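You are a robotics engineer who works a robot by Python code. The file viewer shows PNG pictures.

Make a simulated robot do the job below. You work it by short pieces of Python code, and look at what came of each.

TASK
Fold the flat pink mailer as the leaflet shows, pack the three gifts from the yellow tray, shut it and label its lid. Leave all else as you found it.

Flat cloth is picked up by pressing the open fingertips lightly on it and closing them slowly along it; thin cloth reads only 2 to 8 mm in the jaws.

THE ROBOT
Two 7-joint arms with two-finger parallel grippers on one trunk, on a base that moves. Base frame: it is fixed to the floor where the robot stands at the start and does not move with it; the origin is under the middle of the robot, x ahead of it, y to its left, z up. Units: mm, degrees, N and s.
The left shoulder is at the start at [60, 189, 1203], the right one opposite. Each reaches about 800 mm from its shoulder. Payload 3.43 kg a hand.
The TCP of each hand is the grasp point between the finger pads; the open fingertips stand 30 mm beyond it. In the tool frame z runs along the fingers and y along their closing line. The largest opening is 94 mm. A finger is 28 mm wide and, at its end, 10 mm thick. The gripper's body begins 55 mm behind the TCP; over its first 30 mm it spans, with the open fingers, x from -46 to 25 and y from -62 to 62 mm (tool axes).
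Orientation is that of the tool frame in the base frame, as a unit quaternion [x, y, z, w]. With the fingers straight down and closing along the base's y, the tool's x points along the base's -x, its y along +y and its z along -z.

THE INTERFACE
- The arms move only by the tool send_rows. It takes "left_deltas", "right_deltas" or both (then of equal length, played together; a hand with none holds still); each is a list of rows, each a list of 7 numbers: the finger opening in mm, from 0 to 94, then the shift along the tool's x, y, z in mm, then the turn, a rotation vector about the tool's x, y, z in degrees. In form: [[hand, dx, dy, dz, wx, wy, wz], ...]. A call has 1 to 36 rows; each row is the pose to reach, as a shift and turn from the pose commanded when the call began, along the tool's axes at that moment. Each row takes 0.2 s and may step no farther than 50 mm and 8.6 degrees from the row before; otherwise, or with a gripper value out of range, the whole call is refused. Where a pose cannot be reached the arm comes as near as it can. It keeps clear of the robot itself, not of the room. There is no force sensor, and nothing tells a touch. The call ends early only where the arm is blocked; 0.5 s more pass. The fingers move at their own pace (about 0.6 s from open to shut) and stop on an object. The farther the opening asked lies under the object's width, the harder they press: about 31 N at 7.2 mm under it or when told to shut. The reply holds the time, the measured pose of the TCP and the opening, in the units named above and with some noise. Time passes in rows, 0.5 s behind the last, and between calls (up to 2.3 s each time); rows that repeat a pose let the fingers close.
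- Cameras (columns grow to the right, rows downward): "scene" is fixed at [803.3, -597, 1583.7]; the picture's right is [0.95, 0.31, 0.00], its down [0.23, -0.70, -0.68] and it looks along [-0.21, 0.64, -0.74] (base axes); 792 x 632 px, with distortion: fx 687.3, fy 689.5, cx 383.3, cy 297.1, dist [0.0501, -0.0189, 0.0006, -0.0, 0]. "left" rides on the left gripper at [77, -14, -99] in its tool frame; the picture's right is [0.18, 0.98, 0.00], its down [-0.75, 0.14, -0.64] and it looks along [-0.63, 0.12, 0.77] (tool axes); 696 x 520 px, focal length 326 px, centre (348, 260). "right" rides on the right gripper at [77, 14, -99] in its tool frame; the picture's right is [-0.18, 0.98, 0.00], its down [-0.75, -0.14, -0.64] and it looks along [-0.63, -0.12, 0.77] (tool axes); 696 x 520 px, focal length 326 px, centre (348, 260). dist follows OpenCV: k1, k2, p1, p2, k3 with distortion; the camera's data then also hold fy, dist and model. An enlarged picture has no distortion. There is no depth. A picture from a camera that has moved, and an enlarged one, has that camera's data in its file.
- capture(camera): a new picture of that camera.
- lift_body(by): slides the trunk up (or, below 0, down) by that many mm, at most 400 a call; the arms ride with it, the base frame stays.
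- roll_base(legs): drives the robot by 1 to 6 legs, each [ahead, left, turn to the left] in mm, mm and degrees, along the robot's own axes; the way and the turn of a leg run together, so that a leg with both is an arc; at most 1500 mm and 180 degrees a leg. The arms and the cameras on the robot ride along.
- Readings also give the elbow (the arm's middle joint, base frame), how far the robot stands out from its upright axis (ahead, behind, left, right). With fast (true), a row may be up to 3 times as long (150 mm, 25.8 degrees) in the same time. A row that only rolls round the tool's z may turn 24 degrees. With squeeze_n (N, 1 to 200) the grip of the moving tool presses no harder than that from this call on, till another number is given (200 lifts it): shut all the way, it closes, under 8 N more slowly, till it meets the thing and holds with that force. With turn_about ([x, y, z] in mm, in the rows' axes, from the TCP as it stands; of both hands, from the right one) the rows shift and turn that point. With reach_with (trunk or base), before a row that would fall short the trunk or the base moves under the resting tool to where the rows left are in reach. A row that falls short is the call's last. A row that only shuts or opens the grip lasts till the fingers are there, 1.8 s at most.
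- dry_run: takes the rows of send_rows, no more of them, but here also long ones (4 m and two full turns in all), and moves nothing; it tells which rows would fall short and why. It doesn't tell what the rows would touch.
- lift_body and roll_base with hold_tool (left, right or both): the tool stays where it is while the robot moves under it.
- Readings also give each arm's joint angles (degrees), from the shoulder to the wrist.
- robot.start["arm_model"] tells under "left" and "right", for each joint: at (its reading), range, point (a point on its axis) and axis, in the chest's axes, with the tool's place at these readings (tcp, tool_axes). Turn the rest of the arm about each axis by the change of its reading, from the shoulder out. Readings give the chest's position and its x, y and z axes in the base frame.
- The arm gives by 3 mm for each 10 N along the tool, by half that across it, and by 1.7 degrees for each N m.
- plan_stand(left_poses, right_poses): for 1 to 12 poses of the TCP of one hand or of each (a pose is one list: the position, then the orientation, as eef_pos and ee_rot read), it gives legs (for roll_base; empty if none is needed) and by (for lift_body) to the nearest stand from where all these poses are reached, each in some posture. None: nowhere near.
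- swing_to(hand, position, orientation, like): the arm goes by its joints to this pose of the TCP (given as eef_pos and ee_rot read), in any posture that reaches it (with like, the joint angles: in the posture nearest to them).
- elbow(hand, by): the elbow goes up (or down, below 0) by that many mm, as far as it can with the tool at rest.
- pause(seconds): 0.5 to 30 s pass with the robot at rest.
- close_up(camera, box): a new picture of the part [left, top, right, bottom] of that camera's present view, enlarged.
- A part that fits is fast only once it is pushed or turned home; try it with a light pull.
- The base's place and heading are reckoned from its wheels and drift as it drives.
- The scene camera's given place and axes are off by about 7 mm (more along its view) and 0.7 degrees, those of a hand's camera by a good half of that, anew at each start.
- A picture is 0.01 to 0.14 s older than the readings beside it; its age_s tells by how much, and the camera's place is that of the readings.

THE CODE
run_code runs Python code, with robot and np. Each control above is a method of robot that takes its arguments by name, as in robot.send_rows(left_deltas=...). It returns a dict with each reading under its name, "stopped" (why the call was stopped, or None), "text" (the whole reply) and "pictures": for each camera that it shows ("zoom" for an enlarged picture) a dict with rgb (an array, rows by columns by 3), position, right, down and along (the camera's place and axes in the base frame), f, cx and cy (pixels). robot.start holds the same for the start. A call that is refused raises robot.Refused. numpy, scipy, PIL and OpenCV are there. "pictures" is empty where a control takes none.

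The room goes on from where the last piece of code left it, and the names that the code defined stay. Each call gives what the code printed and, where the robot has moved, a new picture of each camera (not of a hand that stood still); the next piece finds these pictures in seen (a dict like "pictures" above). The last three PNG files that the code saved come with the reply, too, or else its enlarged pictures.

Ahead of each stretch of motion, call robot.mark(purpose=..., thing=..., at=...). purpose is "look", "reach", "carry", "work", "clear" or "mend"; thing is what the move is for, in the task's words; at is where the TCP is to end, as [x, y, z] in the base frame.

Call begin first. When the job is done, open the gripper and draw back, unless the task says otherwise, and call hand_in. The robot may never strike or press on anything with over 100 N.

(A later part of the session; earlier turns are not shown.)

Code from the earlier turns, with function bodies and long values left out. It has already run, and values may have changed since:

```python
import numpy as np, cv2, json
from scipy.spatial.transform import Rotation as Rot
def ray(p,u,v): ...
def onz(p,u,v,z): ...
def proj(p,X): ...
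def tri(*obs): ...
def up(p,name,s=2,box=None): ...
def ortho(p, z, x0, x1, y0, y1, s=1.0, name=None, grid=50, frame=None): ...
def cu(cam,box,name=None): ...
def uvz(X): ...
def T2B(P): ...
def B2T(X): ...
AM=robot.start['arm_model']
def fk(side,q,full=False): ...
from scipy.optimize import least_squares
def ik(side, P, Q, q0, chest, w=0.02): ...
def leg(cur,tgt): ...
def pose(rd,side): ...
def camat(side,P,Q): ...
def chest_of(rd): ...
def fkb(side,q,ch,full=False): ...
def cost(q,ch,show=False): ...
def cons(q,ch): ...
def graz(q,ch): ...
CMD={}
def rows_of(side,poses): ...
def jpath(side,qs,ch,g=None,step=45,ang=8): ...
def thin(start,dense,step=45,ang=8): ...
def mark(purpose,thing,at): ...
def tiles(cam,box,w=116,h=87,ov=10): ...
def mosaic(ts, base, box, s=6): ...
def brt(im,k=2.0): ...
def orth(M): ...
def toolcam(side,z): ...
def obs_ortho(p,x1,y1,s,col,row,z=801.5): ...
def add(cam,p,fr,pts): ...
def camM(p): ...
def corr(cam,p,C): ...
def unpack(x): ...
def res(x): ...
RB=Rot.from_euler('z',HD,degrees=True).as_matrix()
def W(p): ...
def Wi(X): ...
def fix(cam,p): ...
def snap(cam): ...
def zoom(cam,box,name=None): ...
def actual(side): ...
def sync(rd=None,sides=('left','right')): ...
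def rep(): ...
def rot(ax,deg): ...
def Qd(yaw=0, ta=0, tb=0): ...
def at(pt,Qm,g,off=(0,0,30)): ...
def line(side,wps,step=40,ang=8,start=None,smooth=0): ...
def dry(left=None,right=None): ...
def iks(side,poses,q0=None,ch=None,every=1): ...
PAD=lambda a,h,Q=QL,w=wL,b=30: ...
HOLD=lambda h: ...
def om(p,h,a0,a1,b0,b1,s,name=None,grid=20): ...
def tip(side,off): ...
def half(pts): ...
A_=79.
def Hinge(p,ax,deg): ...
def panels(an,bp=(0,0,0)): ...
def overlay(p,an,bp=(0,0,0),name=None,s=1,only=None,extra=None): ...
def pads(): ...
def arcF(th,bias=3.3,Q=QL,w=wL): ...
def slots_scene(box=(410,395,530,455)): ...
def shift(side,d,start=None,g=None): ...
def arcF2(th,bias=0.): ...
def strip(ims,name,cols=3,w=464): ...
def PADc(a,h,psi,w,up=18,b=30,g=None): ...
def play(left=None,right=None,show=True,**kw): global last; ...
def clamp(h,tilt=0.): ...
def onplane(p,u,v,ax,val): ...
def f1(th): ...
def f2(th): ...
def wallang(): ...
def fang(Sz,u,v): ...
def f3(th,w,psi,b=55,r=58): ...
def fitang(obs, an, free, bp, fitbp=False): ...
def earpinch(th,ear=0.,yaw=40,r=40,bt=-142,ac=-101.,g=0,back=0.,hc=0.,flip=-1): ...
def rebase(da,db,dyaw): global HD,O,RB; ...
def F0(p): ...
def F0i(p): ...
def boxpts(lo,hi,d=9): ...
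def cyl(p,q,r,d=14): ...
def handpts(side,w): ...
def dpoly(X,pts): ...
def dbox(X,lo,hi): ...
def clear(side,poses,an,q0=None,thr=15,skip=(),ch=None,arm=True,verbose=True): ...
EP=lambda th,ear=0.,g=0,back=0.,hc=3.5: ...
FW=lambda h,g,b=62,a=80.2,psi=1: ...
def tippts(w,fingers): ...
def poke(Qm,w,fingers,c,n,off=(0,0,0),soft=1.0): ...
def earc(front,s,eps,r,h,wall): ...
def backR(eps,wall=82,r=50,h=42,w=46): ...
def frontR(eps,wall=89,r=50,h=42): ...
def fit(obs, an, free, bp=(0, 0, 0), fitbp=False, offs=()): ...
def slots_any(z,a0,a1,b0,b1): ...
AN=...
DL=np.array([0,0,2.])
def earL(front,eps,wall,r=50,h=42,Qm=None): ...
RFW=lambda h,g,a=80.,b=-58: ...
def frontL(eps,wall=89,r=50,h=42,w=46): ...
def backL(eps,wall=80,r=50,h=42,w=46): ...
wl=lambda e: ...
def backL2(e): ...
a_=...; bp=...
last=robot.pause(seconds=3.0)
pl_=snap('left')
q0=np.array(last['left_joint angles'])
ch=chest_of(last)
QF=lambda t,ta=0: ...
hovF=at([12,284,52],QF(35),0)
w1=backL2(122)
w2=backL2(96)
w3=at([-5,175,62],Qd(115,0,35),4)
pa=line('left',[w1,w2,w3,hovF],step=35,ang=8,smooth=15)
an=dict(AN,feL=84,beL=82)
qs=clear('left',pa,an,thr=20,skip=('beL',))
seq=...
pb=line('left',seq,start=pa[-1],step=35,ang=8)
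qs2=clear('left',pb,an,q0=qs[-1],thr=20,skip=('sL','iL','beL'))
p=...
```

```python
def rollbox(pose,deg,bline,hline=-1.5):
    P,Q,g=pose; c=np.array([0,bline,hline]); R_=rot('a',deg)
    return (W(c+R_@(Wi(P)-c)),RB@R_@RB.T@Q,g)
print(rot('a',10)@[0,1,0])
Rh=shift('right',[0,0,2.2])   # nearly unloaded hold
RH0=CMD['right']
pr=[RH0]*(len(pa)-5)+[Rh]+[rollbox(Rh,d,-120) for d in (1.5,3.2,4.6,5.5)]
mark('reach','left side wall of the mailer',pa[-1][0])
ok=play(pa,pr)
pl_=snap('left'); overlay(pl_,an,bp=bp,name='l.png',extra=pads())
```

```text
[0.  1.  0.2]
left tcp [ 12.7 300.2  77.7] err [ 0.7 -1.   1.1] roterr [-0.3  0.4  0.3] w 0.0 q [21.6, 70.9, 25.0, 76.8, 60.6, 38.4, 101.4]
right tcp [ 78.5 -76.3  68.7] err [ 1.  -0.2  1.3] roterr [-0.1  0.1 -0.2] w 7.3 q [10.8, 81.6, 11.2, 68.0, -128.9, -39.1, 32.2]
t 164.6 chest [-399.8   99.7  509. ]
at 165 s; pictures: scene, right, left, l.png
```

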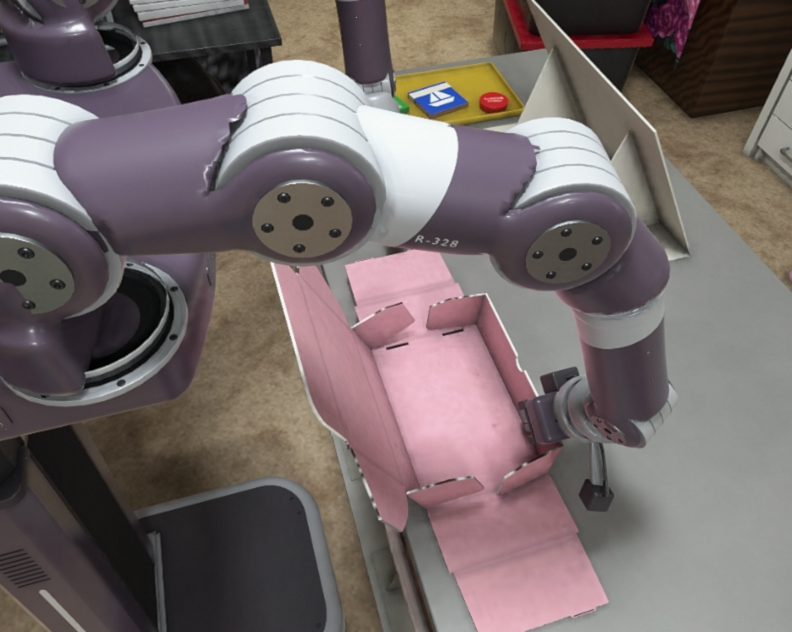

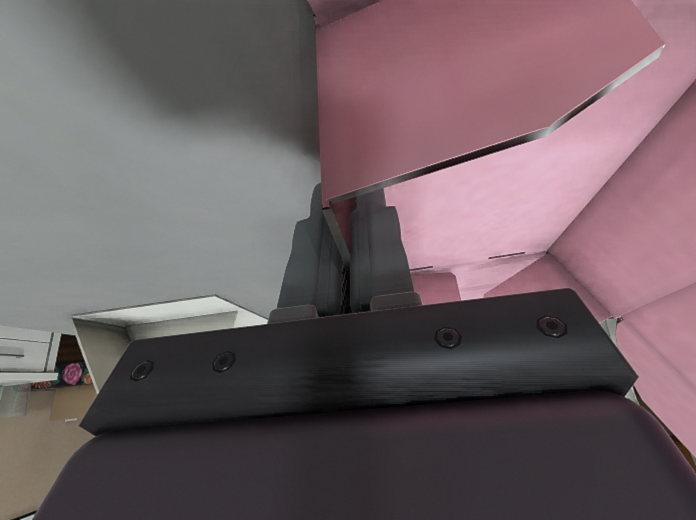

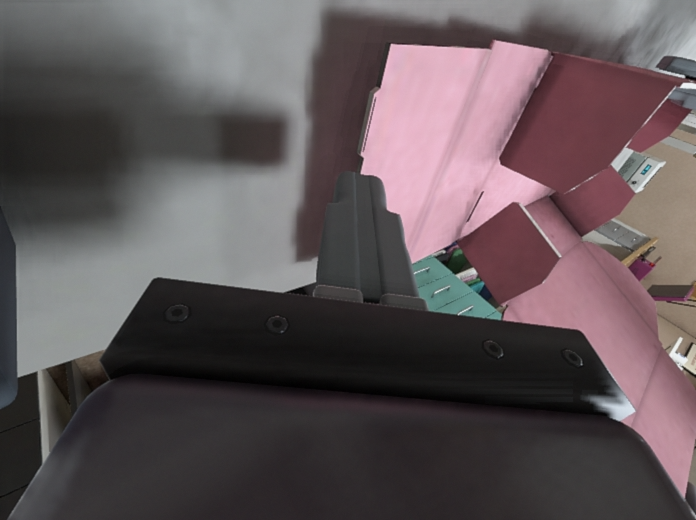

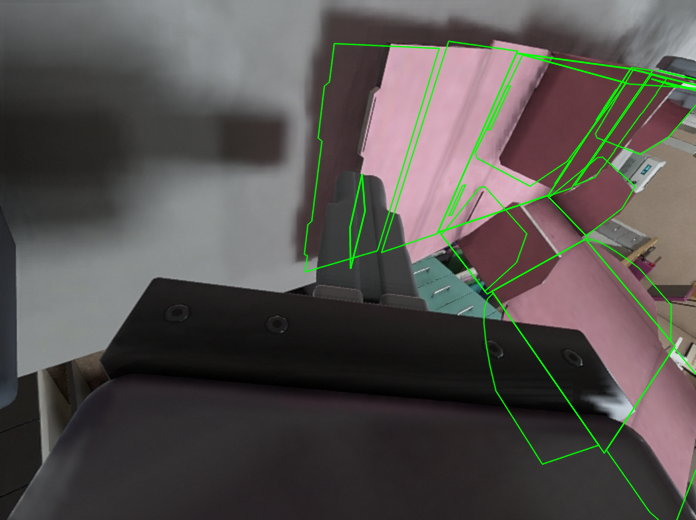

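```python
_panels0=panels
def panels(an,bp=(0,0,0)):
    out=_panels0(an,bp); r=an.get('roll',0.)
    if r:
        c=np.array([0,(-120 if an.get('rs',np.sign(r))>0 else 120)+bp[1],-1.5]); R_=rot('a',r)
        out={k:(v-c)@R_.T+c for k,v in out.items()}
    return out
z=zoom('left',[330,20,590,320],'z.png')
an=dict(AN,feL=84,beL=82,b=68,roll=5.5,sL=-1.5,sR=5.5)
obs=[(pl_,'iL',1,389,44),(pl_,'iL',3,374,93),(pl_,'iL',4,361,153),(pl_,'sL',1,494,41),(pl_,'sL',0,551,53),(pl_,'feL',2,500,160),(pl_,'feL',3,552,191),(pl_,'beL',3,560,256),(pl_,'beL',2,521,203),(pl_,'f',1,686,83)]
a_,bp,_=fit(obs,an,['roll','sL','feL','beL','b'],bp=bp,fitbp=True)
overlay(pl_,a_,bp=bp,name='l.png',extra=pads(),s=2)
print(panels(a_,bp)['iL'])
```

```text
{'f': 89, 'feR': 81.6, 'feL': 69.2, 'b': 66.2, 'beR': 84.2, 'beL': 80.9, 'lid': -4, 'roll': 5.1, 'sL': -0.7, 'sR': 5.5} bp [ 0.4 -6.3  0.6] offs [] 
  res [-0.   0.6 -0.2  0.4  0.1 -0.8  0.4 -0.5  0.4 -3.  -4.3  0.3  6.5  0.3  1.2  0.4 -0.8  0.1 -3.3  1.7]
[[ 74.5 193.2  27.5]
 [ 70.6 265.9  33.1]
 [ 54.4 265.7  33.1]
 [ 52.4 268.4  33.3]
 [ 26.4 268.1  33.3]
 [ 24.4 265.4  33.1]
 [-29.6 264.8  33. ]
 [-31.6 267.4  33.2]
 [-57.6 267.1  33.2]
 [-59.6 264.4  33. ]
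 [-75.8 264.3  33. ]
 [-78.1 191.5  27.4]]
at 165 s; pictures: z.png, l.png
```

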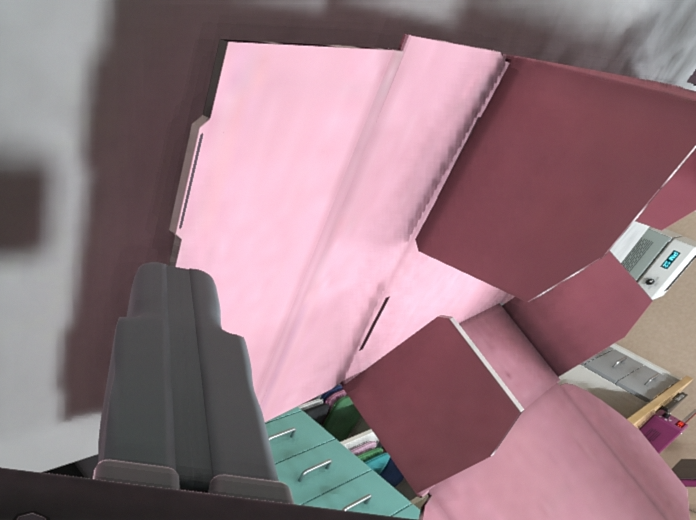

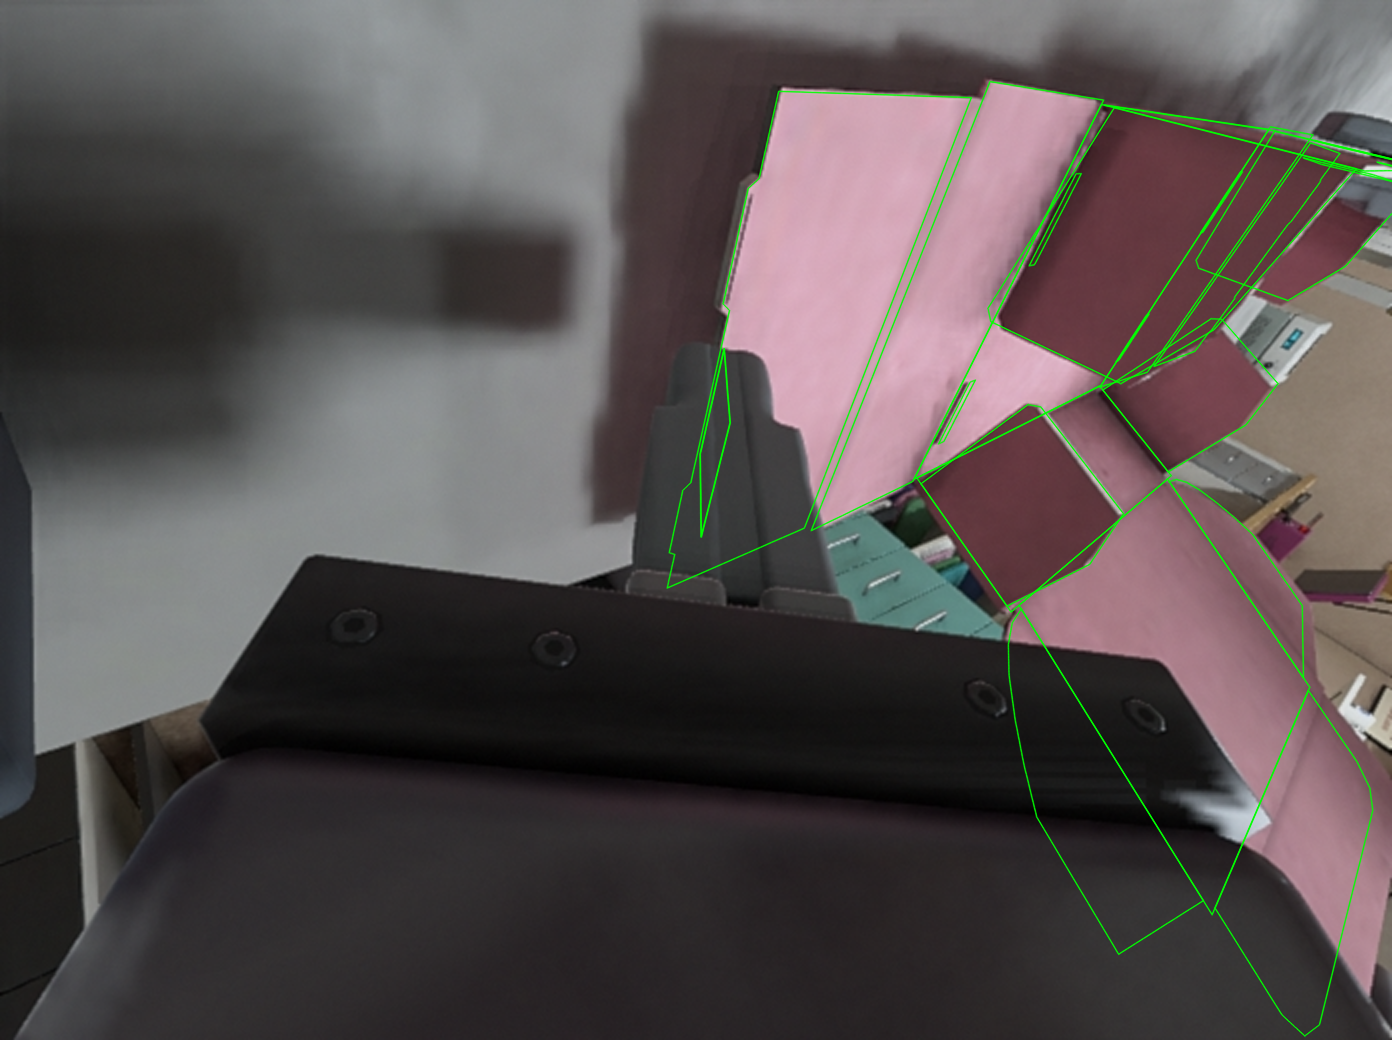

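```python
bL=118-6.3
def seat(s,E,Qm,d=19.,off=(0,0,0),a=12.):
    # shut fingers, flap edge E=(b,h) resting d mm up the back of the upper finger
    y=Qm[:,1]*np.sign(Qm[2,1]); tipc=np.array([a,E[0],E[1]])-11.75*y+d*Qm[:,2]
    return at(tipc+np.array(off,float),Qm,0)
def Echain(s,b0,p1):
    r=np.radians(p1); return (s*(b0+79*np.cos(r)+76*np.cos(2*r)),79*np.sin(r)+76*np.sin(2*r)-1)
s0=seat(1,(265.2,31.5),QF(35),d=18.5)
print(Wi(s0[0]+s0[1]@[0,0,30]))
pl=line('left',[at([12,280,25],QF(35),0),s0],step=20)
n0=len(pl)
ph1=[seat(1,Echain(1,bL,p),QF(np.interp(p,[8,24],[35,45])),d=19.5) for p in (9,12,16,20,24)]
fin=poke(QF(45),3.5,[1,-1],[12,bL,63],np.array([0,1.,0])); fin=(fin[0],fin[1],0.)
mid=at([12,180,74],QF(45),0)
pl+=line('left',ph1+[mid,fin],start=pl[-1],step=20,smooth=9)
pr=[CMD['right']]*(n0+1)+[rollbox(Rh,d,-120) for d in (4.2,2.8,1.3,0)]+[shift('right',[0,0,-2.5],Rh)]
for p in pl: print(Wi(p[0]+p[1]@[0,0,30]))
clear('left',pl,dict(a_,roll=0),thr=15,skip=('sL','iL'))
mark('work','left side wall of the mailer',pl[-1][0])
ok=play(pl,pr)
pl_=snap('left'); overlay(pl_,dict(a_,roll=0,sL=90,sR=0,feL=90,beL=90),bp=bp,name='l.png',extra=pads())
```

```text
[ 12.  264.2   9.6]
[ 12.  281.6  35.7]
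[ 12.  276.   21.1]
[ 12.  264.2   9.6]
[ 12.  253.9  27.3]
[ 12.  244.1  45.5]
[ 12.  231.1  61.8]
[ 12.  213.   68.3]
[ 12.  194.   71.6]
[ 12.  174.9  72.1]
[ 12.  156.4  66.5]
[ 12.  138.1  60.6]
[ 12.  119.7  54.7]
left 12 rows; near: {('body', 'disp'): (5.2, 1), ('body', 'label'): (11.7, 1), ('fing', 'table'): (4.9, 2), ('fing', 'feL'): (-1.3, 11), ('fing', 'beL'): (14.9, 11)} ('q end', array([ 0.9, 72.7, 30. , 73.8, 86.6, 45.1, 95.1]), 'max dq', array([3. , 2.8, 1.1, 2.4, 3.5, 3. , 1. ]))
left tcp [ 11.4 144.3  79.1] err [-0.6  3.3  3.1] roterr [-0.1 -0.2  0.2] w 0.0 q [1.3, 71.4, 31.0, 74.6, 87.1, 45.2, 94.2]
right tcp [ 78.7 -71.1  64.1] err [ 1.2 -1.4  3.7] roterr [ 0.3 -0.   0.4] w 7.3 q [8.0, 80.5, 11.4, 69.6, -131.2, -33.8, 35.7]
t 167.4 chest [-398.7   99.5  507.6]
at 167 s; pictures: scene, right, left, l.png
```

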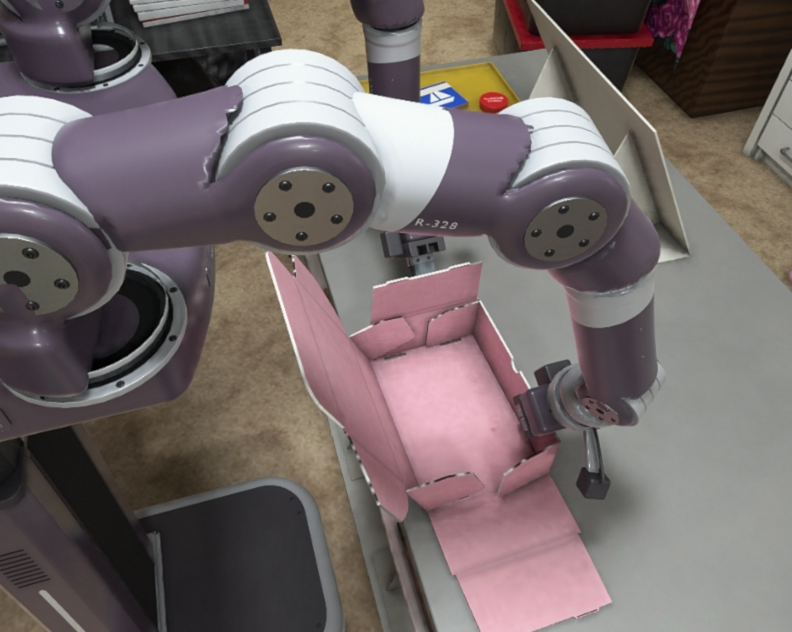

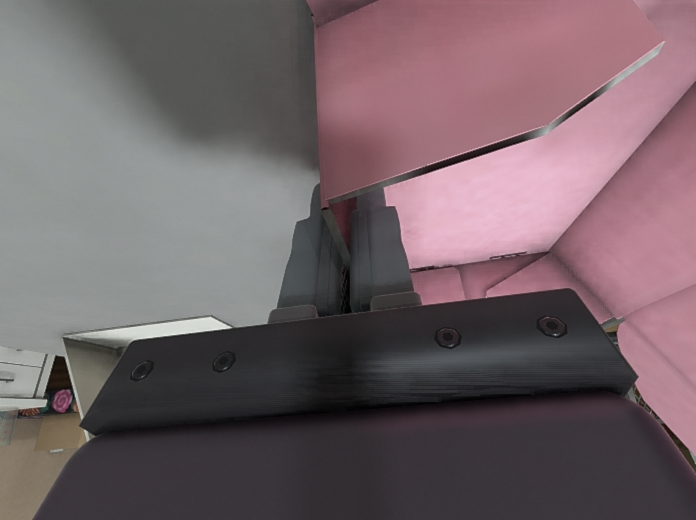

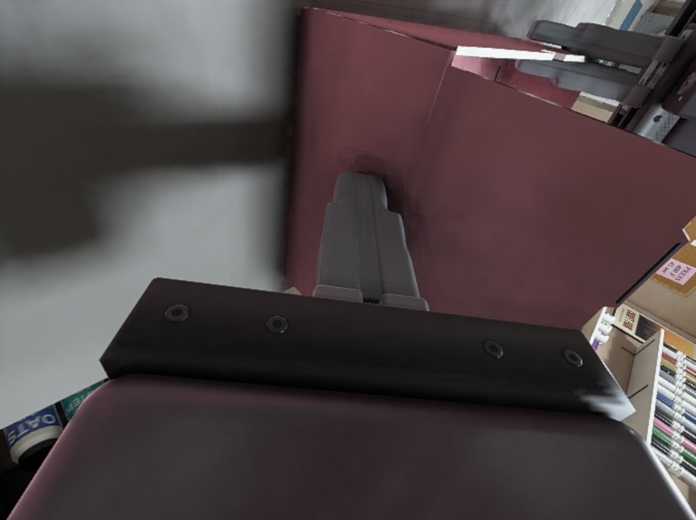

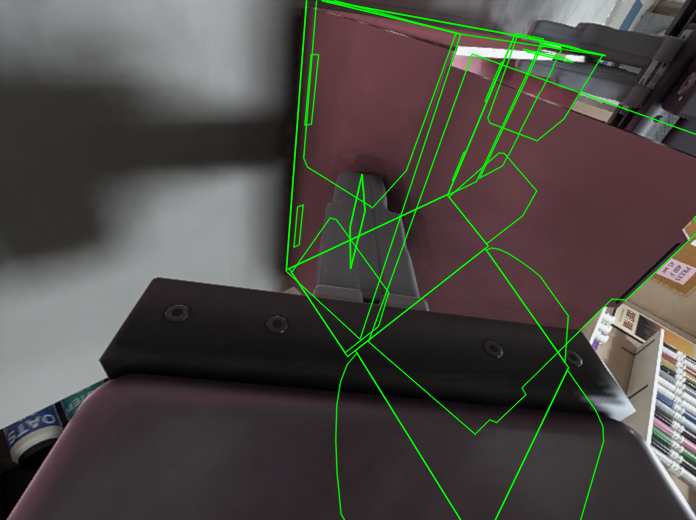

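```python
BP=np.array([-1.5,-4.5,0.6])
def earhold(wall,g,lean=12,r=46,hh=36,db=0,bp=BP):
    M=np.eye(4); M[:3,:3]=rot('z',bp[2]); M[:2,3]=bp[:2]; M=M@Hinge([-A_,0,0],'b',wall-90)
    c=(M@[-A_+r,115.5+db,hh,1])[:3]; return at(c+DL,M[:3,:3]@Qd(180,lean,0),g)
an=dict(a_,roll=0,sL=55,sR=0,feL=84,beL=82,b=66)
e0=earhold(66,26,db=5); eh=earhold(66,26,hh=100,db=5)
print(Wi(e0[0]),Wi(eh[0]))
wps=[at([12,165,85],QF(45),0),at([8,203,135],QF(36,-4),0),at([0,190,168],QF(24,-10),8),at([-20,140,166],QF(6,-14),20),eh]
pa=line('left',wps,step=35,ang=7,smooth=18)
pb=line('left',[e0],start=pa[-1],step=30)
pc=line('left',[earhold(w,0) for w in (66,72,78,84,90)],start=pb[-1],step=12,ang=4)
qs=clear('left',pa+pb,an,thr=20,skip=('beL',))
for p,q in zip(pa+pb,qs): print(Wi(p[0]+p[1]@[0,0,30]),q)
qs=clear('left',pc,[dict(an,b=w) for w in np.linspace(66,90,len(pc))],q0=qs[-1],thr=20,skip=('beL',))
for p,q in zip(pc,qs): print(Wi(p[0]+p[1]@[0,0,30]),q)
dry(pa+pb+pc)
```

```text
[-60.6 115.4  82.9] [-86.6 115.1 141.4]
left 14 rows; near: {('fing', 'sL'): (6.8, 0), ('fing', 'iL'): (-1.3, 0), ('body', 'iL'): (2.6, 0), ('body', 'dL'): (19.9, 13)} ('q end', array([-35.3,  28.8,  90.3,  48.5, 111.6,  -7.6, 104.6]), 'max dq', array([ 8.9,  9.3, 13.5,  9.8, 12.3, 10. , 17.4]))
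[ 12.  146.8  72.8] [ 5.3 68.7 30.5 77.4 82.2 45.4 95. ]
[ 11.2 171.4  94. ] [ 8.7 63.4 31.1 82.  79.8 43.9 94.3]
[  9.2 191.2 119.5] [ 9.8 54.9 33.3 88.8 81.8 39.2 91.5]
[  6.  198.5 142.1] [ 8.2 45.8 36.7 94.7 87.9 33.8 87.3]
[  2.3 193.4 157.3] [ 3.7 36.6 42.6 97.7 98.9 28.1 81.1]
[ -2.9 182.3 166.1] [ -2.8  27.9  50.2  97.6 111.1  21.9  75.5]
[ -9.8 165.4 166.6] [-11.3  20.   59.6  93.2 123.   14.3  71.6]
[-17.3 148.6 165.3] [-20.2  10.7  73.1  83.4 130.5   4.3  72. ]
[-33.9 134.3 153.5] [-27.4   5.5  84.7  73.7 131.5  -3.2  77.3]
[-57.2 124.7 132.8] [-32.8   5.2  92.   67.  128.1  -6.6  85.8]
[-80.4 115.2 112.1] [-38.6  10.   92.   65.  116.2  -8.5 103.1]
[-71.7 115.3  92.6] [-37.4  16.   92.   59.4 113.3  -8.1 104.9]
[-63.1 115.4  73.1] [-36.3  22.2  91.6  53.7 112.4  -7.9 104.8]
[-54.4 115.5  53.6] [-35.3  28.8  90.3  48.5 111.6  -7.6 104.6]
  IK 4 [-27.7  82.9 -12.1 108.7  40.4   4.7 169. ] 4.7
  IK 5 [-25.8  84.  -12.3 106.2  38.4   9.2 169. ] 11.2
  IK 6 [-24.   85.2 -12.3 103.2  36.5  13.8 169. ] 17.5
left 7 rows; near: {('fing', 'sL'): (16.3, 6), ('body', 'lid'): (19.1, 6), ('body', 'dL'): (18.8, 6), ('body', 'iL'): (19.9, 6)} ('q end', array([-24. ,  85.2, -12.3, 103.2,  36.5,  13.8, 169. ]), 'max dq', array([ 2. , 21.8, 41.5, 23.7, 71.2,  4.7, 69.3]))
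[-52.6 110.5  52.5] [-34.9  33.4  81.3  54.7 114.   -6.4 102. ]
[-49.4 110.5  50.6] [-33.   42.   64.4  66.7 116.6  -3.9  97.8]
[-46.4 110.5  48.4] [-31.2  53.8  42.2  81.1 118.   -1.6  94.8]
[-43.5 110.6  46.1] [-29.6  75.6   0.7 104.8 111.6   0.6  99.7]
[-40.7 110.6  43.5] [-27.7  82.9 -12.1 108.7  40.4   4.7 169. ]
[-38.2 110.6  40.8] [-25.8  84.  -12.3 106.2  38.4   9.2 169. ]
[-35.7 110.6  38. ] [-24.   85.2 -12.3 103.2  36.5  13.8 169. ]
21 rows: left hand would fall short: row 19, 20, 21 (row 19: the arm can't take that pose from this posture; short by 6.0 mm and 4.0 degrees; another posture of the arm reaches the last pose; with reach_with the robot looks for a place from which the rows are in reach)
at 167 s; pictures: scene
```

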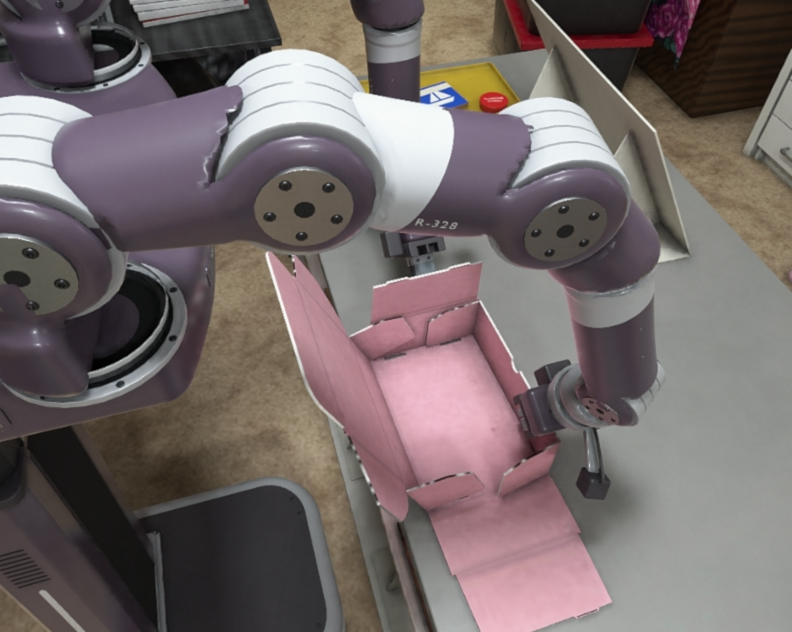

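```python
def ikq3(side,P,Q,q3,q0,chest):
    C=Rot.from_euler('z',chest[1],degrees=True).as_matrix(); Pc=C.T@(np.array(P)-chest[0]); Qc=C.T@Q
    idx=[0,1,3,4,5,6]
    def f(x):
        q=np.insert(x,2,q3); p,r=fk(side,q); return np.r_[p-Pc,200*Rot.from_matrix(r@Qc.T).as_rotvec()]
    s=least_squares(f,np.array(q0,float)[idx],max_nfev=100); q=np.insert(s.x,2,q3); q=(q+180)%360-180
    return q,np.linalg.norm(s.fun)
def manifold(side,pose,q0,ch=None,q3s=(-15,0,15,30,45,60,80)):
    ch=ch or chest_of(last); q=np.array(q0,float)
    for q3 in q3s:
        q,e=ikq3(side,pose[0],pose[1],q3,q,ch); el=Wi(fkb(side,q,ch,True)[2][3])
        alt=((q[4]+360)%360-180,-q[5],(q[6]+360)%360-180)
        print('   ',np.round(q),'alt',np.round(alt),'elbow',np.round(el),round(e,1))
print(AM['left']['range'],AM['right']['range'])
for nm,p in (('ear66',earhold(66,0)),('ear90',earhold(90,0)),('ear66 l0',earhold(66,0,lean=2)),('ear90 l0',earhold(90,0,lean=2))):
    print(nm); manifold('left',p,[-27,80,0,100,120,-5,90])
```

```text
[[-129.0, 129.0], [-18.0, 155.0], [-26.0, 95.0], [2.0, 147.0], [-164.0, 164.0], [-115.0, 55.0], [-172.0, 172.0]] [[-129.0, 129.0], [-18.0, 155.0], [-26.0, 95.0], [2.0, 147.0], [-164.0, 164.0], [-115.0, 55.0], [-172.0, 172.0]]
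ear66
    [ -36.   83.  -15.  124.   19.  -23. -160.] alt [-161.   23.   20.] elbow [-84.  95. 555.] 0.0
    [ -36.   75.    0.  117.   19.  -23. -161.] alt [-161.   23.   19.] elbow [-86.  96. 555.] 0.0
    [ -36.   67.   15.  108.   20.  -21. -162.] alt [-160.   21.   18.] elbow [-91. 101. 556.] 0.0
    [ -36.   59.   30.   98.   23.  -19. -165.] alt [-157.   19.   15.] elbow [-102.  108.  556.] 0.0
    [ -36.   51.   45.   88.   28.  -15. -170.] alt [-152.   15.   10.] elbow [-116.  119.  556.] 0.0
    [-36.  43.  60.  76.  40. -11. 178.] alt [-140.   11.   -2.] elbow [-134.  133.  553.] 0.0
    [-36.  33.  80.  58.  82.  -7. 135.] alt [-98.   7. -45.] elbow [-163.  154.  546.] 0.0
ear90
    [ -26.   87.  -15.  100. -163.  -19.   11.] alt [  17.   19. -169.] elbow [-51. 143. 531.] 0.0
    [ -26.   80.    0.   92. -163.  -20.   11.] alt [  17.   20. -169.] elbow [-53. 144. 530.] 0.0
    [ -26.   73.   15.   83. -165.  -21.   12.] alt [  15.   21. -168.] elbow [-59. 147. 528.] 0.0
    [ -26.   66.   30.   72. -166.  -24.   14.] alt [  14.   24. -166.] elbow [-70. 153. 524.] 0.0
    [ -26.   59.   45.   59. -168.  -28.   16.] alt [  12.   28. -164.] elbow [-86. 160. 517.] 0.0
    [ -26.   54.   60.   44. -170.  -33.   18.] alt [  10.   33. -162.] elbow [-106.  171.  506.] 0.0
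    [ -26.   51.   80.   18. -172.  -43.   21.] alt [   8.   43. -159.] elbow [-140.  188.  480.] 0.0
ear66 l0
    [ -41.   86.  -15.  128.   24.  -38. -159.] alt [-156.   38.   21.] elbow [-101.   71.  538.] 0.0
    [ -41.   78.    0.  121.   24.  -38. -159.] alt [-156.   38.   21.] elbow [-102.   73.  539.] 0.0
    [ -41.   70.   15.  112.   25.  -36. -160.] alt [-155.   36.   20.] elbow [-108.   78.  540.] 0.0
    [ -41.   62.   30.  102.   27.  -34. -162.] alt [-153.   34.   18.] elbow [-117.   86.  542.] 0.0
    [ -41.   54.   45.   92.   30.  -31. -166.] alt [-150.   31.   14.] elbow [-131.   98.  544.] 0.0
    [ -41.   45.   60.   80.   35.  -27. -171.] alt [-145.   27.    9.] elbow [-148.  114.  544.] 0.0
    [-41.  35.  80.  63.  46. -21. 177.] alt [-134.   21.   -3.] elbow [-175.  139.  541.] 0.0
ear90 l0
    [ -29.   85.  -15.  109. -154.   -2.    5.] alt [  26.    2. -175.] elbow [-60. 129. 543.] 0.0
    [ -29.   78.    0.  102. -158.   -3.    8.] alt [  22.    3. -172.] elbow [-61. 130. 543.] 0.0
    [ -29.   70.   15.   93. -165.   -4.   16.] alt [  15.    4. -164.] elbow [-68. 133. 542.] 0.0
    [ -29.   63.   30.   82. -171.   -7.   21.] alt [   9.    7. -159.] elbow [-78. 139. 539.] 0.0
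    [ -29.   56.   45.   71. -174.  -11.   24.] alt [   6.   11. -156.] elbow [-94. 148. 535.] 0.0
    [ -29.   49.   60.   57. -176.  -15.   26.] alt [   4.   15. -154.] elbow [-113.  159.  527.] 0.0
    [ -29.   43.   80.   35. -177.  -24.   28.] alt [   3.   24. -152.] elbow [-144.  177.  510.] 0.0
at 167 s; pictures: none, as the robot has not moved
```

```python
def shb(p,db): return (p[0]+RB@np.array([0,db,0.]),p[1],p[2])
def earhold(wall,g,lean=28,r=44,hh=36,db=0,bp=BP):
    M=np.eye(4); M[:3,:3]=rot('z',bp[2]); M[:2,3]=bp[:2]; M=M@Hinge([-A_,0,0],'b',wall-90)
    c=(M@[-A_+r,115.5+db,hh,1])[:3]; return at(c+DL,M[:3,:3]@Qd(0,lean,0),g)
for db in (0,100):
    print('== shift',db)
    for nm,s,p,q0 in (('ear66','left',earhold(66,0),[-27,80,0,90,10,20,15]),('ear90','left',earhold(90,0),[-27,80,0,90,10,40,15]),
        ('Redge35','right',at([15,-270,9],Qd(0,0,-35),0),[20,80,10,60,55,50,-60]),('Redge35 ta-15','right',at([15,-270,9],Qd(0,-15,-35),0),[20,80,10,60,55,50,-60]),
        ('Rup45','right',at([15,-130,56],Qd(0,5,-45),0),[10,80,10,60,55,50,-60]),('Rvert','right',at([15,-120,30],Qd(0,8,0),0),[0,80,10,70,0,20,0]),
        ('Lmid40','left',at([15,205,90],Qd(0,0,40),0),[10,80,10,60,55,50,-60]),('Lup45','left',at([15,122,56],Qd(0,5,45),0),[10,80,10,60,55,50,-60])):
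        print(nm); manifold(s,shb(p,db),q0,q3s=(0,25,50))
```

```text
== shift 0
ear66
    [-30.  75.   0. 106.  40.   3.  -9.] alt [-140.   -3.  171.] elbow [-66. 126. 558.] 0.0
    [-30.  62.  25.  91.  21.   6.  11.] alt [-159.   -6. -169.] elbow [-79. 134. 556.] 0.0
    [-30.  50.  50.  72.  10.  12.  21.] alt [-170.  -12. -159.] elbow [-104.  148.  550.] 0.0
ear90
    [-22.  88.   0.  72.  15.  47.  11.] alt [-165.  -47. -169.] elbow [-44. 162. 487.] 0.0
    [-22.  77.  25.  54.  14.  51.  12.] alt [-166.  -51. -168.] elbow [-59. 168. 478.] 0.0
    [-22.  70.  50.  27.  13.  60.  15.] alt [-167.  -60. -165.] elbow [-90. 181. 453.] 0.0
Redge35
    [ 40. 101.   0.  47.  30.  60. -63.] alt [-150.  -60.  117.] elbow [-115. -291.  413.] 0.0
    [ 40.  94.  25.  22.  28.  66. -59.] alt [-152.  -66.  121.] elbow [-133. -275.  390.] 0.0
    [ 40.  91.  50. -11.  27.  73. -54.] alt [-153.  -73.  126.] elbow [-170. -242.  359.] 13.9
Redge35 ta-15
    [ 45.  96.   0.  66.  51.  47. -87.] alt [-129.  -47.   93.] elbow [-128. -316.  441.] 0.0
    [ 45.  86.  25.  47.  48.  50. -82.] alt [-132.  -50.   98.] elbow [-140. -303.  432.] 0.0
    [ 45.  81.  50.  16.  43.  57. -73.] alt [-137.  -57.  107.] elbow [-168. -274.  403.] 0.0
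Rup45
    [ 27.  91.   0.  72.  44.  57. -68.] alt [-136.  -57.  112.] elbow [ -66. -241.  469.] 0.0
    [ 27.  80.  25.  53.  42.  60. -65.] alt [-138.  -60.  115.] elbow [ -80. -234.  461.] 0.0
    [ 27.  73.  50.  27.  39.  66. -58.] alt [-141.  -66.  122.] elbow [-111. -217.  438.] 0.0
Rvert
    [ 3. 81.  0. 91. -2. 17. -2.] alt [178. -17. 178.] elbow [ -26. -115.  525.] 0.0
    [ 3. 69. 25. 74. -2. 20. -3.] alt [178. -20. 177.] elbow [ -41. -113.  520.] 0.0
    [ 3. 58. 50. 53. -1. 26. -3.] alt [179. -26. 177.] elbow [ -70. -111.  508.] 0.0
Lmid40
    [ 12.  78.   0. 100.  77.  40. -88.] alt [-103.  -40.   92.] elbow [-26. 348. 540.] 0.0
    [ 12.  66.  25.  85.  74.  41. -83.] alt [-106.  -41.   97.] elbow [-40. 345. 537.] 0.0
    [ 12.  54.  50.  65.  67.  43. -74.] alt [-113.  -43.  106.] elbow [-68. 340. 529.] 0.0
Lup45
    [  1.  87.   0.  89.  79.  46. -79.] alt [-101.  -46.  101.] elbow [-19. 288. 489.] 0.0
    [  1.  76.  25.  72.  76.  47. -75.] alt [-104.  -47.  105.] elbow [-34. 287. 485.] 0.0
    [  1.  65.  50.  50.  70.  49. -66.] alt [-110.  -49.  114.] elbow [-65. 287. 475.] 0.0
== shift 100
ear66
    [-13.  75.   0. 114. -12.  -5.  27.] alt [ 168.    5. -153.] elbow [-32. 209. 560.] 0.0
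    [-13.  61.  25.  99. -29.  -2.  44.] alt [ 151.    2. -136.] elbow [-47. 212. 560.] 0.0
    [ -13.   48.   50.   81. -166.   -4. -179.] alt [14.  4.  1.] elbow [-75. 220. 557.] 0.0
ear90
    [-9. 85.  0. 81.  8. 42.  4.] alt [-172.  -42. -176.] elbow [-23. 229. 500.] 0.0
    [-9. 74. 25. 64.  7. 45.  5.] alt [-173.  -45. -175.] elbow [-38. 232. 494.] 0.0
    [-9. 65. 50. 41.  7. 52.  6.] alt [-173.  -52. -174.] elbow [-69. 238. 477.] 0.0
Redge35
    [ 30.  94.   0.  71.  45.  44. -71.] alt [-135.  -44.  109.] elbow [ -74. -252.  454.] 0.0
    [ 30.  83.  25.  53.  42.  47. -68.] alt [-138.  -47.  112.] elbow [ -89. -243.  446.] 0.0
    [ 30.  76.  50.  26.  37.  54. -60.] alt [-143.  -54.  120.] elbow [-119. -225.  425.] 0.0
Redge35 ta-15
    [  34.   92.    0.   85.   76.   38. -106.] alt [-104.  -38.   74.] elbow [ -86. -273.  463.] 0.0
    [  34.   80.   25.   68.   72.   39. -100.] alt [-108.  -39.   80.] elbow [ -99. -264.  460.] 0.0
    [ 34.  71.  50.  46.  64.  42. -90.] alt [-116.  -42.   90.] elbow [-125. -245.  450.] 0.0
Rup45
    [ 14.  88.   0.  83.  60.  49. -74.] alt [-120.  -49.  106.] elbow [ -38. -176.  483.] 0.0
    [ 14.  77.  25.  66.  58.  51. -70.] alt [-122.  -51.  110.] elbow [ -52. -171.  478.] 0.0
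    [ 14.  68.  50.  43.  53.  55. -63.] alt [-127.  -55.  117.] elbow [ -83. -163.  465.] 0.0
Rvert
    [-11.  81.   0.  89.   5.  18.   6.] alt [-175.  -18. -174.] elbow [-31. -34. 524.] 0.0
    [-11.  69.  25.  73.   4.  21.   6.] alt [-176.  -21. -174.] elbow [-45. -37. 519.] 0.0
    [-11.  59.  50.  51.   3.  28.   7.] alt [-177.  -28. -173.] elbow [-74. -42. 506.] 0.0
Lmid40
    [ 27.  79.   0.  93.  56.  44. -79.] alt [-124.  -44.  101.] elbow [-50. 425. 533.] 0.0
    [ 27.  67.  25.  76.  54.  46. -76.] alt [-126.  -46.  104.] elbow [-64. 418. 528.] 0.0
    [ 27.  57.  50.  55.  49.  50. -69.] alt [-131.  -50.  111.] elbow [-90. 406. 517.] 0.0
Lup45
    [ 16.  88.   0.  85.  62.  48. -76.] alt [-118.  -48.  104.] elbow [-30. 370. 486.] 0.0
    [ 16.  76.  25.  68.  59.  50. -72.] alt [-121.  -50.  108.] elbow [-45. 366. 481.] 0.0
    [ 16.  67.  50.  46.  55.  54. -65.] alt [-125.  -54.  115.] elbow [-75. 358. 469.] 0.0
at 167 s; pictures: none, as the robot has not moved
```

```python
SH=100.
p1=line('left',[at([12,165,85],QF(45),0),at([10,205,135],QF(38),0),at([6,220,172],Qd(165,0,30),4)],step=38,ang=10,smooth=15)
eh=shb(earhold(66,28,hh=98,db=5),SH)
p2=line('left',[at([0,222,176],Qd(100,2,16),14),at([-25,218,165],Qd(30,4,3),24),eh],start=p1[-1],step=35,ang=13,smooth=12)
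pl=p1+p2
Rh2=shift('right',[0,0,2.6])
n=7; ts=(1-np.cos(np.pi*np.arange(1,n+1)/n))/2
pr=[CMD['right']]*(len(p1)-1)+[Rh2]+[shb(Rh2,SH*t) for t in ts]; pr+=[shift('right',[0,0,-1.5],pr[-1])]
sh=[float((Wi(p[0])-Wi(CMD['right'][0]))[1]) for p in pr]; sh+= [SH]*(len(pl)-len(sh))
qs=clear('left',[shb(p,-s) for p,s in zip(pl,sh)],an,thr=20,arm=False)
qs=clear('left',pl,{},thr=0)
for p,q,s in zip(pl,qs,sh): print(Wi(p[0]+p[1]@[0,0,30]),q,round(s))
print(len(pl),len(pr)); dry(pl,pr)
```

```text
left 18 rows; near: {('fing', 'sL'): (5.8, 0), ('fing', 'iL'): (-1.3, 0), ('body', 'iL'): (4.7, 0)} 
left 18 rows; near: {} ('q end', array([-13.7,  33. ,  54.5,  92.5,  15.3,   4.1,   0.1]), 'max dq', array([ 3.3,  7. ,  9. ,  6.3,  6.1,  4.7, 11.6]))
[ 12. 150.  75.] [ 5.9 68.3 30.5 77.7 81.7 45.4 95. ] 0
[ 11.4 176.6  99.6] [ 9.2 62.7 30.3 82.9 77.4 43.7 96.1] 0
[ 10.2 199.1 128. ] [10.9 55.7 29.7 89.2 73.6 40.2 98.5] 0
[  8.1 211.5 151.1] [10.5 49.3 29.7 93.8 70.1 36.4 96. ] 0
[  6. 220. 172.] [ 9.5 43.1 30.1 97.8 67.2 32.5 91.9] 0
[  4.2 220.2 172.7] [ 8.  42.3 30.2 97.3 62.2 31.1 85.5] 5
[  2.7 220.5 173.5] [ 6.4 41.1 30.7 97.  57.8 29.4 78.7] 19
[  1.5 221.  174.2] [ 4.7 39.6 31.7 96.8 54.1 27.3 71.4] 39
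[  0.6 221.5 175. ] [ 3.  37.8 33.1 96.8 51.  24.9 63.4] 61
[ -0.  221.9 175.8] [ 1.3 35.5 35.3 96.6 48.7 22.2 54.8] 81
[ -4.2 221.2 174.3] [-0.1 35.3 35.5 96.4 43.1 21.4 48.9] 95
[ -9.2 220.5 172.3] [-1.8 35.4 35.5 96.4 37.1 20.7 43.7] 100
[-13.9 219.8 170.3] [-3.5 35.2 35.7 96.6 31.2 19.6 38.3] 100
[-18.2 219.1 168.3] [-5.4 34.9 36.1 97.  25.4 18.1 33.1] 100
[-22.3 218.5 166.3] [-7.3 34.5 36.6 97.8 19.4 16.1 28.2] 100
[-32.6 217.6 157.6] [-9.3 34.3 38.5 98.4 15.1 12.9 21.5] 100
[-57.1 216.4 133.5] [-11.3  34.   45.4  96.6  15.8   8.1   9.9] 100
[-81.4 215.2 109.4] [-13.7  33.   54.5  92.5  15.3   4.1   0.1] 100
18 13
18 rows: every row is in reach
at 167 s; pictures: scene
```

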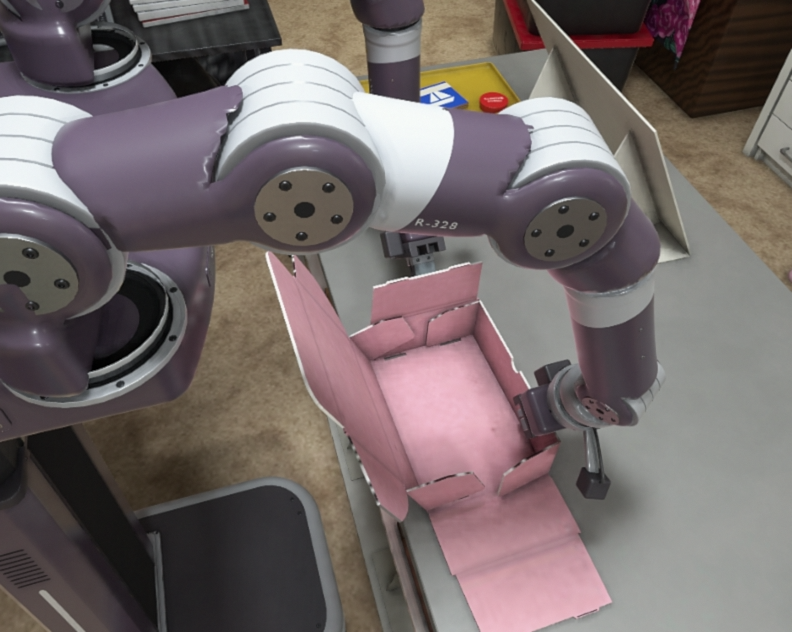

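```python
eh=shift('left',[0,0,60],shb(earhold(66,28,db=5),SH))
p2=line('left',[at([0,222,176],Qd(100,2,16),14),at([-30,218,165],Qd(30,4,3),24),eh],start=p1[-1],step=35,ang=13,smooth=12)
pl=p1+p2
mark('reach','back-left ear of the mailer (box slid to the middle)',pl[-1][0])
ok=play(pl,pr,fast=True)
rebase(0,SH,0)
pl_=snap('left'); overlay(pl_,an,bp=BP,name='l.png',extra=pads())
```

```text
left tcp [-55.9 212.5 144.2] err [-1.8 -3.   1.4] roterr [-0.3  0.3  0.1] w 27.9 q [-12.8, 37.8, 45.8, 94.1, 11.7, 6.5, 2.9]
right tcp [79.8 29.3 65.7] err [ 2.3 -1.   4.2] roterr [-0.1  0.1 -0. ] w 7.3 q [-5.6, 79.5, 12.6, 70.2, -121.8, -29.6, 40.1]
t 171.7 chest [-398.3   99.8  507.5]
at 172 s; pictures: scene, right, left, l.png
```

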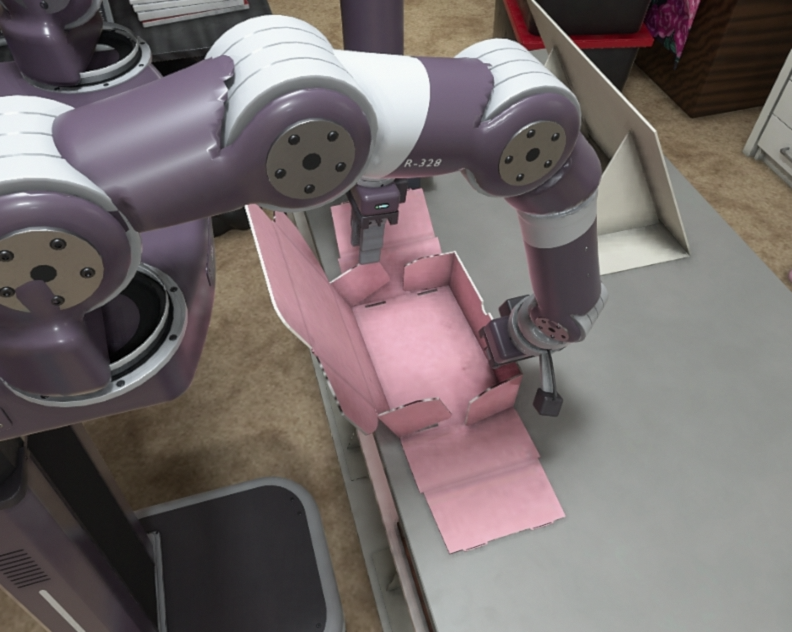

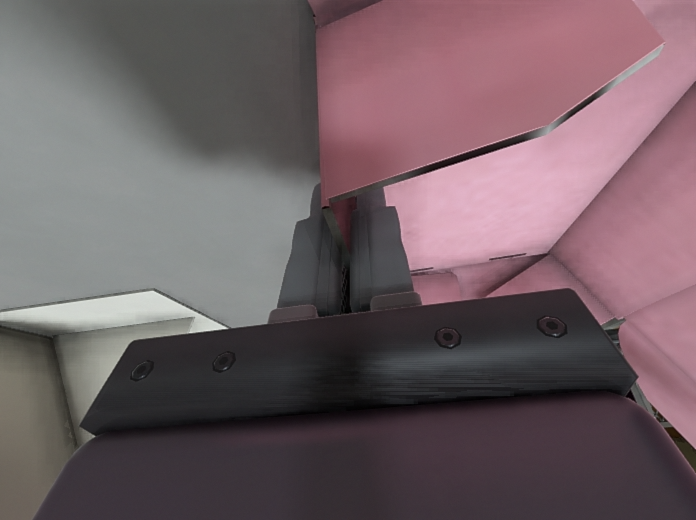

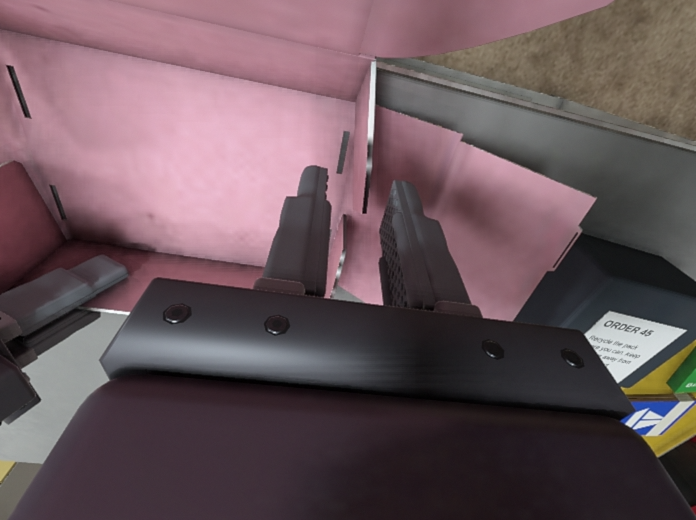

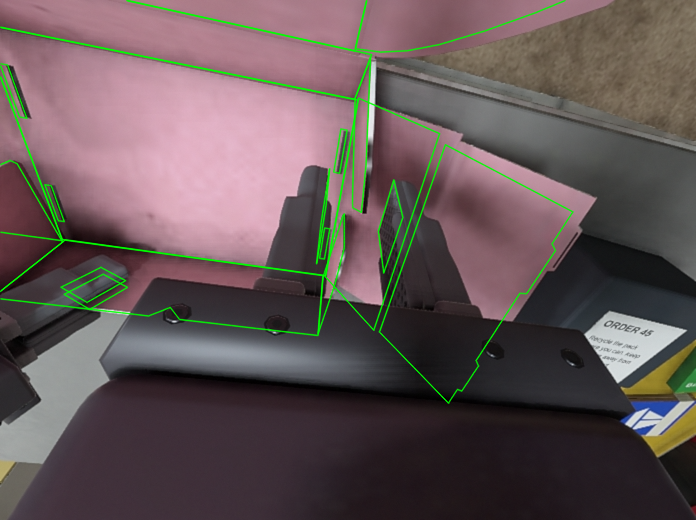

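```python
obs=[(pl_,'iL',10,596,198),(pl_,'sL',2,464,134),(pl_,'beL',3,365,212),(pl_,'beL',5,374,62),(pl_,'base',3,356,101),(pl_,'slotR-1',1,10,66),(pl_,'slotR-1',0,26,117),(pl_,'slotR1',0,52,185),(pl_,'slotR1',1,62,219),(pl_,'slotL-1',1,344,131),(pl_,'slotL-1',0,337,173),(pl_,'base',1,66,240)]
obs[5]=(pl_,'slotR-1',2,7,66);obs[6]=(pl_,'slotR-1',3,25,117);obs[7]=(pl_,'slotR1',3,50,185);obs[8]=(pl_,'slotR1',2,61,219)
a_,bp,_=fit(obs,dict(an,kL=5,iL=0),['sL','kL','beL','b'],bp=BP,fitbp=True)
overlay(pl_,a_,bp=bp,name='l.png',extra=pads(),s=2)
```

```text
{'f': 89, 'feR': 81.6, 'feL': 84, 'b': 66.3, 'beR': 84.2, 'beL': 82.2, 'lid': -4, 'roll': 0, 'sL': 35.7, 'sR': 0, 'kL': 11.1, 'iL': 0} bp [-0.9 -1.6  0.6] offs [] 
  res [ 0.6  0.7  0.4 -0.6 -0.   1.3  0.9 -0.6  4.4  0.4 -2.4 -1.  -1.   1.2 -1.5  0.6  0.8  2.7  0.2 -0.6 -0.1  0.1 -0.7  0.1]
at 172 s; pictures: l.png
```

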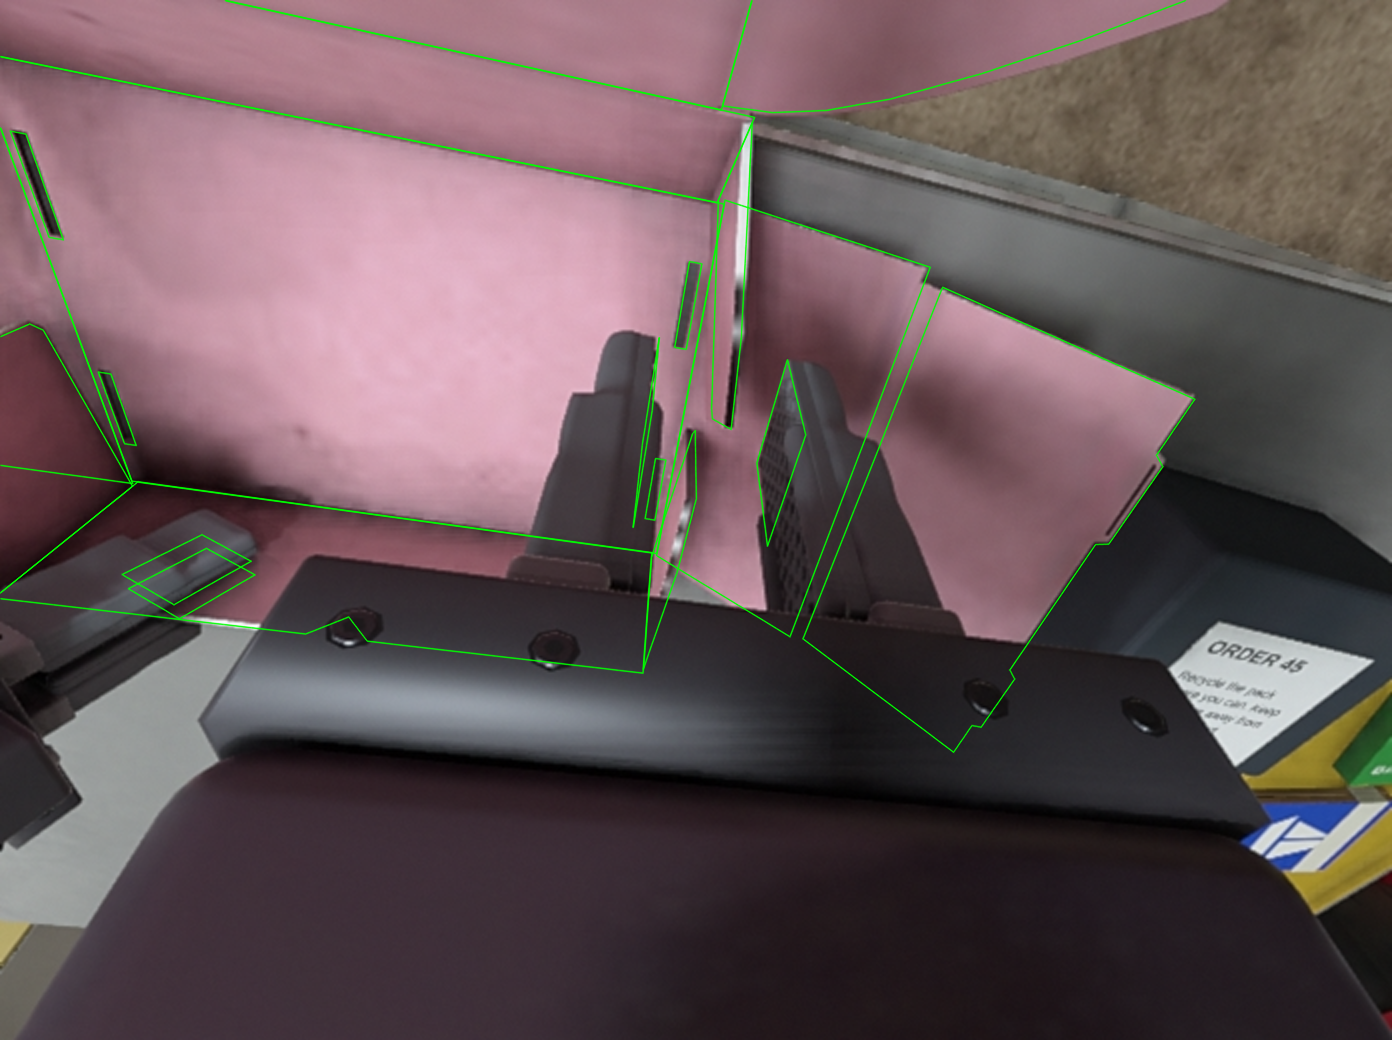

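```python
BP=np.array([-0.9,-1.8,0.6]); AN=dict(a_)
def earhold(wall,g,lean=28,r=44,hh=36,db=0):
    M=np.eye(4); M[:3,:3]=rot('z',BP[2]); M[:2,3]=BP[:2]; M=M@Hinge([-A_,0,0],'b',wall-90)
    c=(M@[-A_+r,115.5+db,hh,1])[:3]; return at(c+DL,M[:3,:3]@Qd(0,lean,0),g)
pa=line('left',[earhold(66.3,26,db=3)],step=32)
pa+=[earhold(66.3,0,db=0.5),earhold(66.3,0)]
pc=line('left',[earhold(w,0) for w in (72,78,84,90)],start=pa[-1],step=12,ang=4.5)
qs=clear('left',pc,[dict(AN,b=w,beL=90) for w in np.linspace(70,90,len(pc))],thr=20,skip=('beL',))
mark('reach','back-left ear of the mailer',pa[-1][0])
ok=play(pa,None)
if ok and 5<last['left_width']<9:
    mark('work','back wall of the mailer',pc[-1][0]); ok=play(pc,None)
pl_=snap('left'); overlay(pl_,dict(AN,b=90,beL=90),bp=BP,name='l.png',extra=pads())
```

```text
left 6 rows; near: {('cam', 'lid'): (16.5, 5), ('cam', 'dL'): (16.4, 5), ('fing', 'feL'): (12.5, 5)} ('q end', array([-9. , 73. , 27.3, 62.3,  7. , 45.4,  4.5]), 'max dq', array([0.7, 4.7, 3.4, 4.6, 1.7, 7.1, 1. ]))
left tcp [-50.3 111.2  89.6] err [ 2.8 -1.9  7. ] roterr [-0.   0.   0.1] w 2.3 q [-12.7, 48.6, 47.5, 83.2, 14.4, 5.1, 0.1]
right tcp [ 77.1 -69.7  63.2] err [-0.4 -0.1  1.7] roterr [-0.   0.3  0.1] w 7.3 q [-5.6, 79.7, 12.5, 70.1, -122.0, -29.8, 40.2]
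t 172.6 chest [-398.9   -0.6  507.9]
at 173 s; pictures: scene, left, l.png
```

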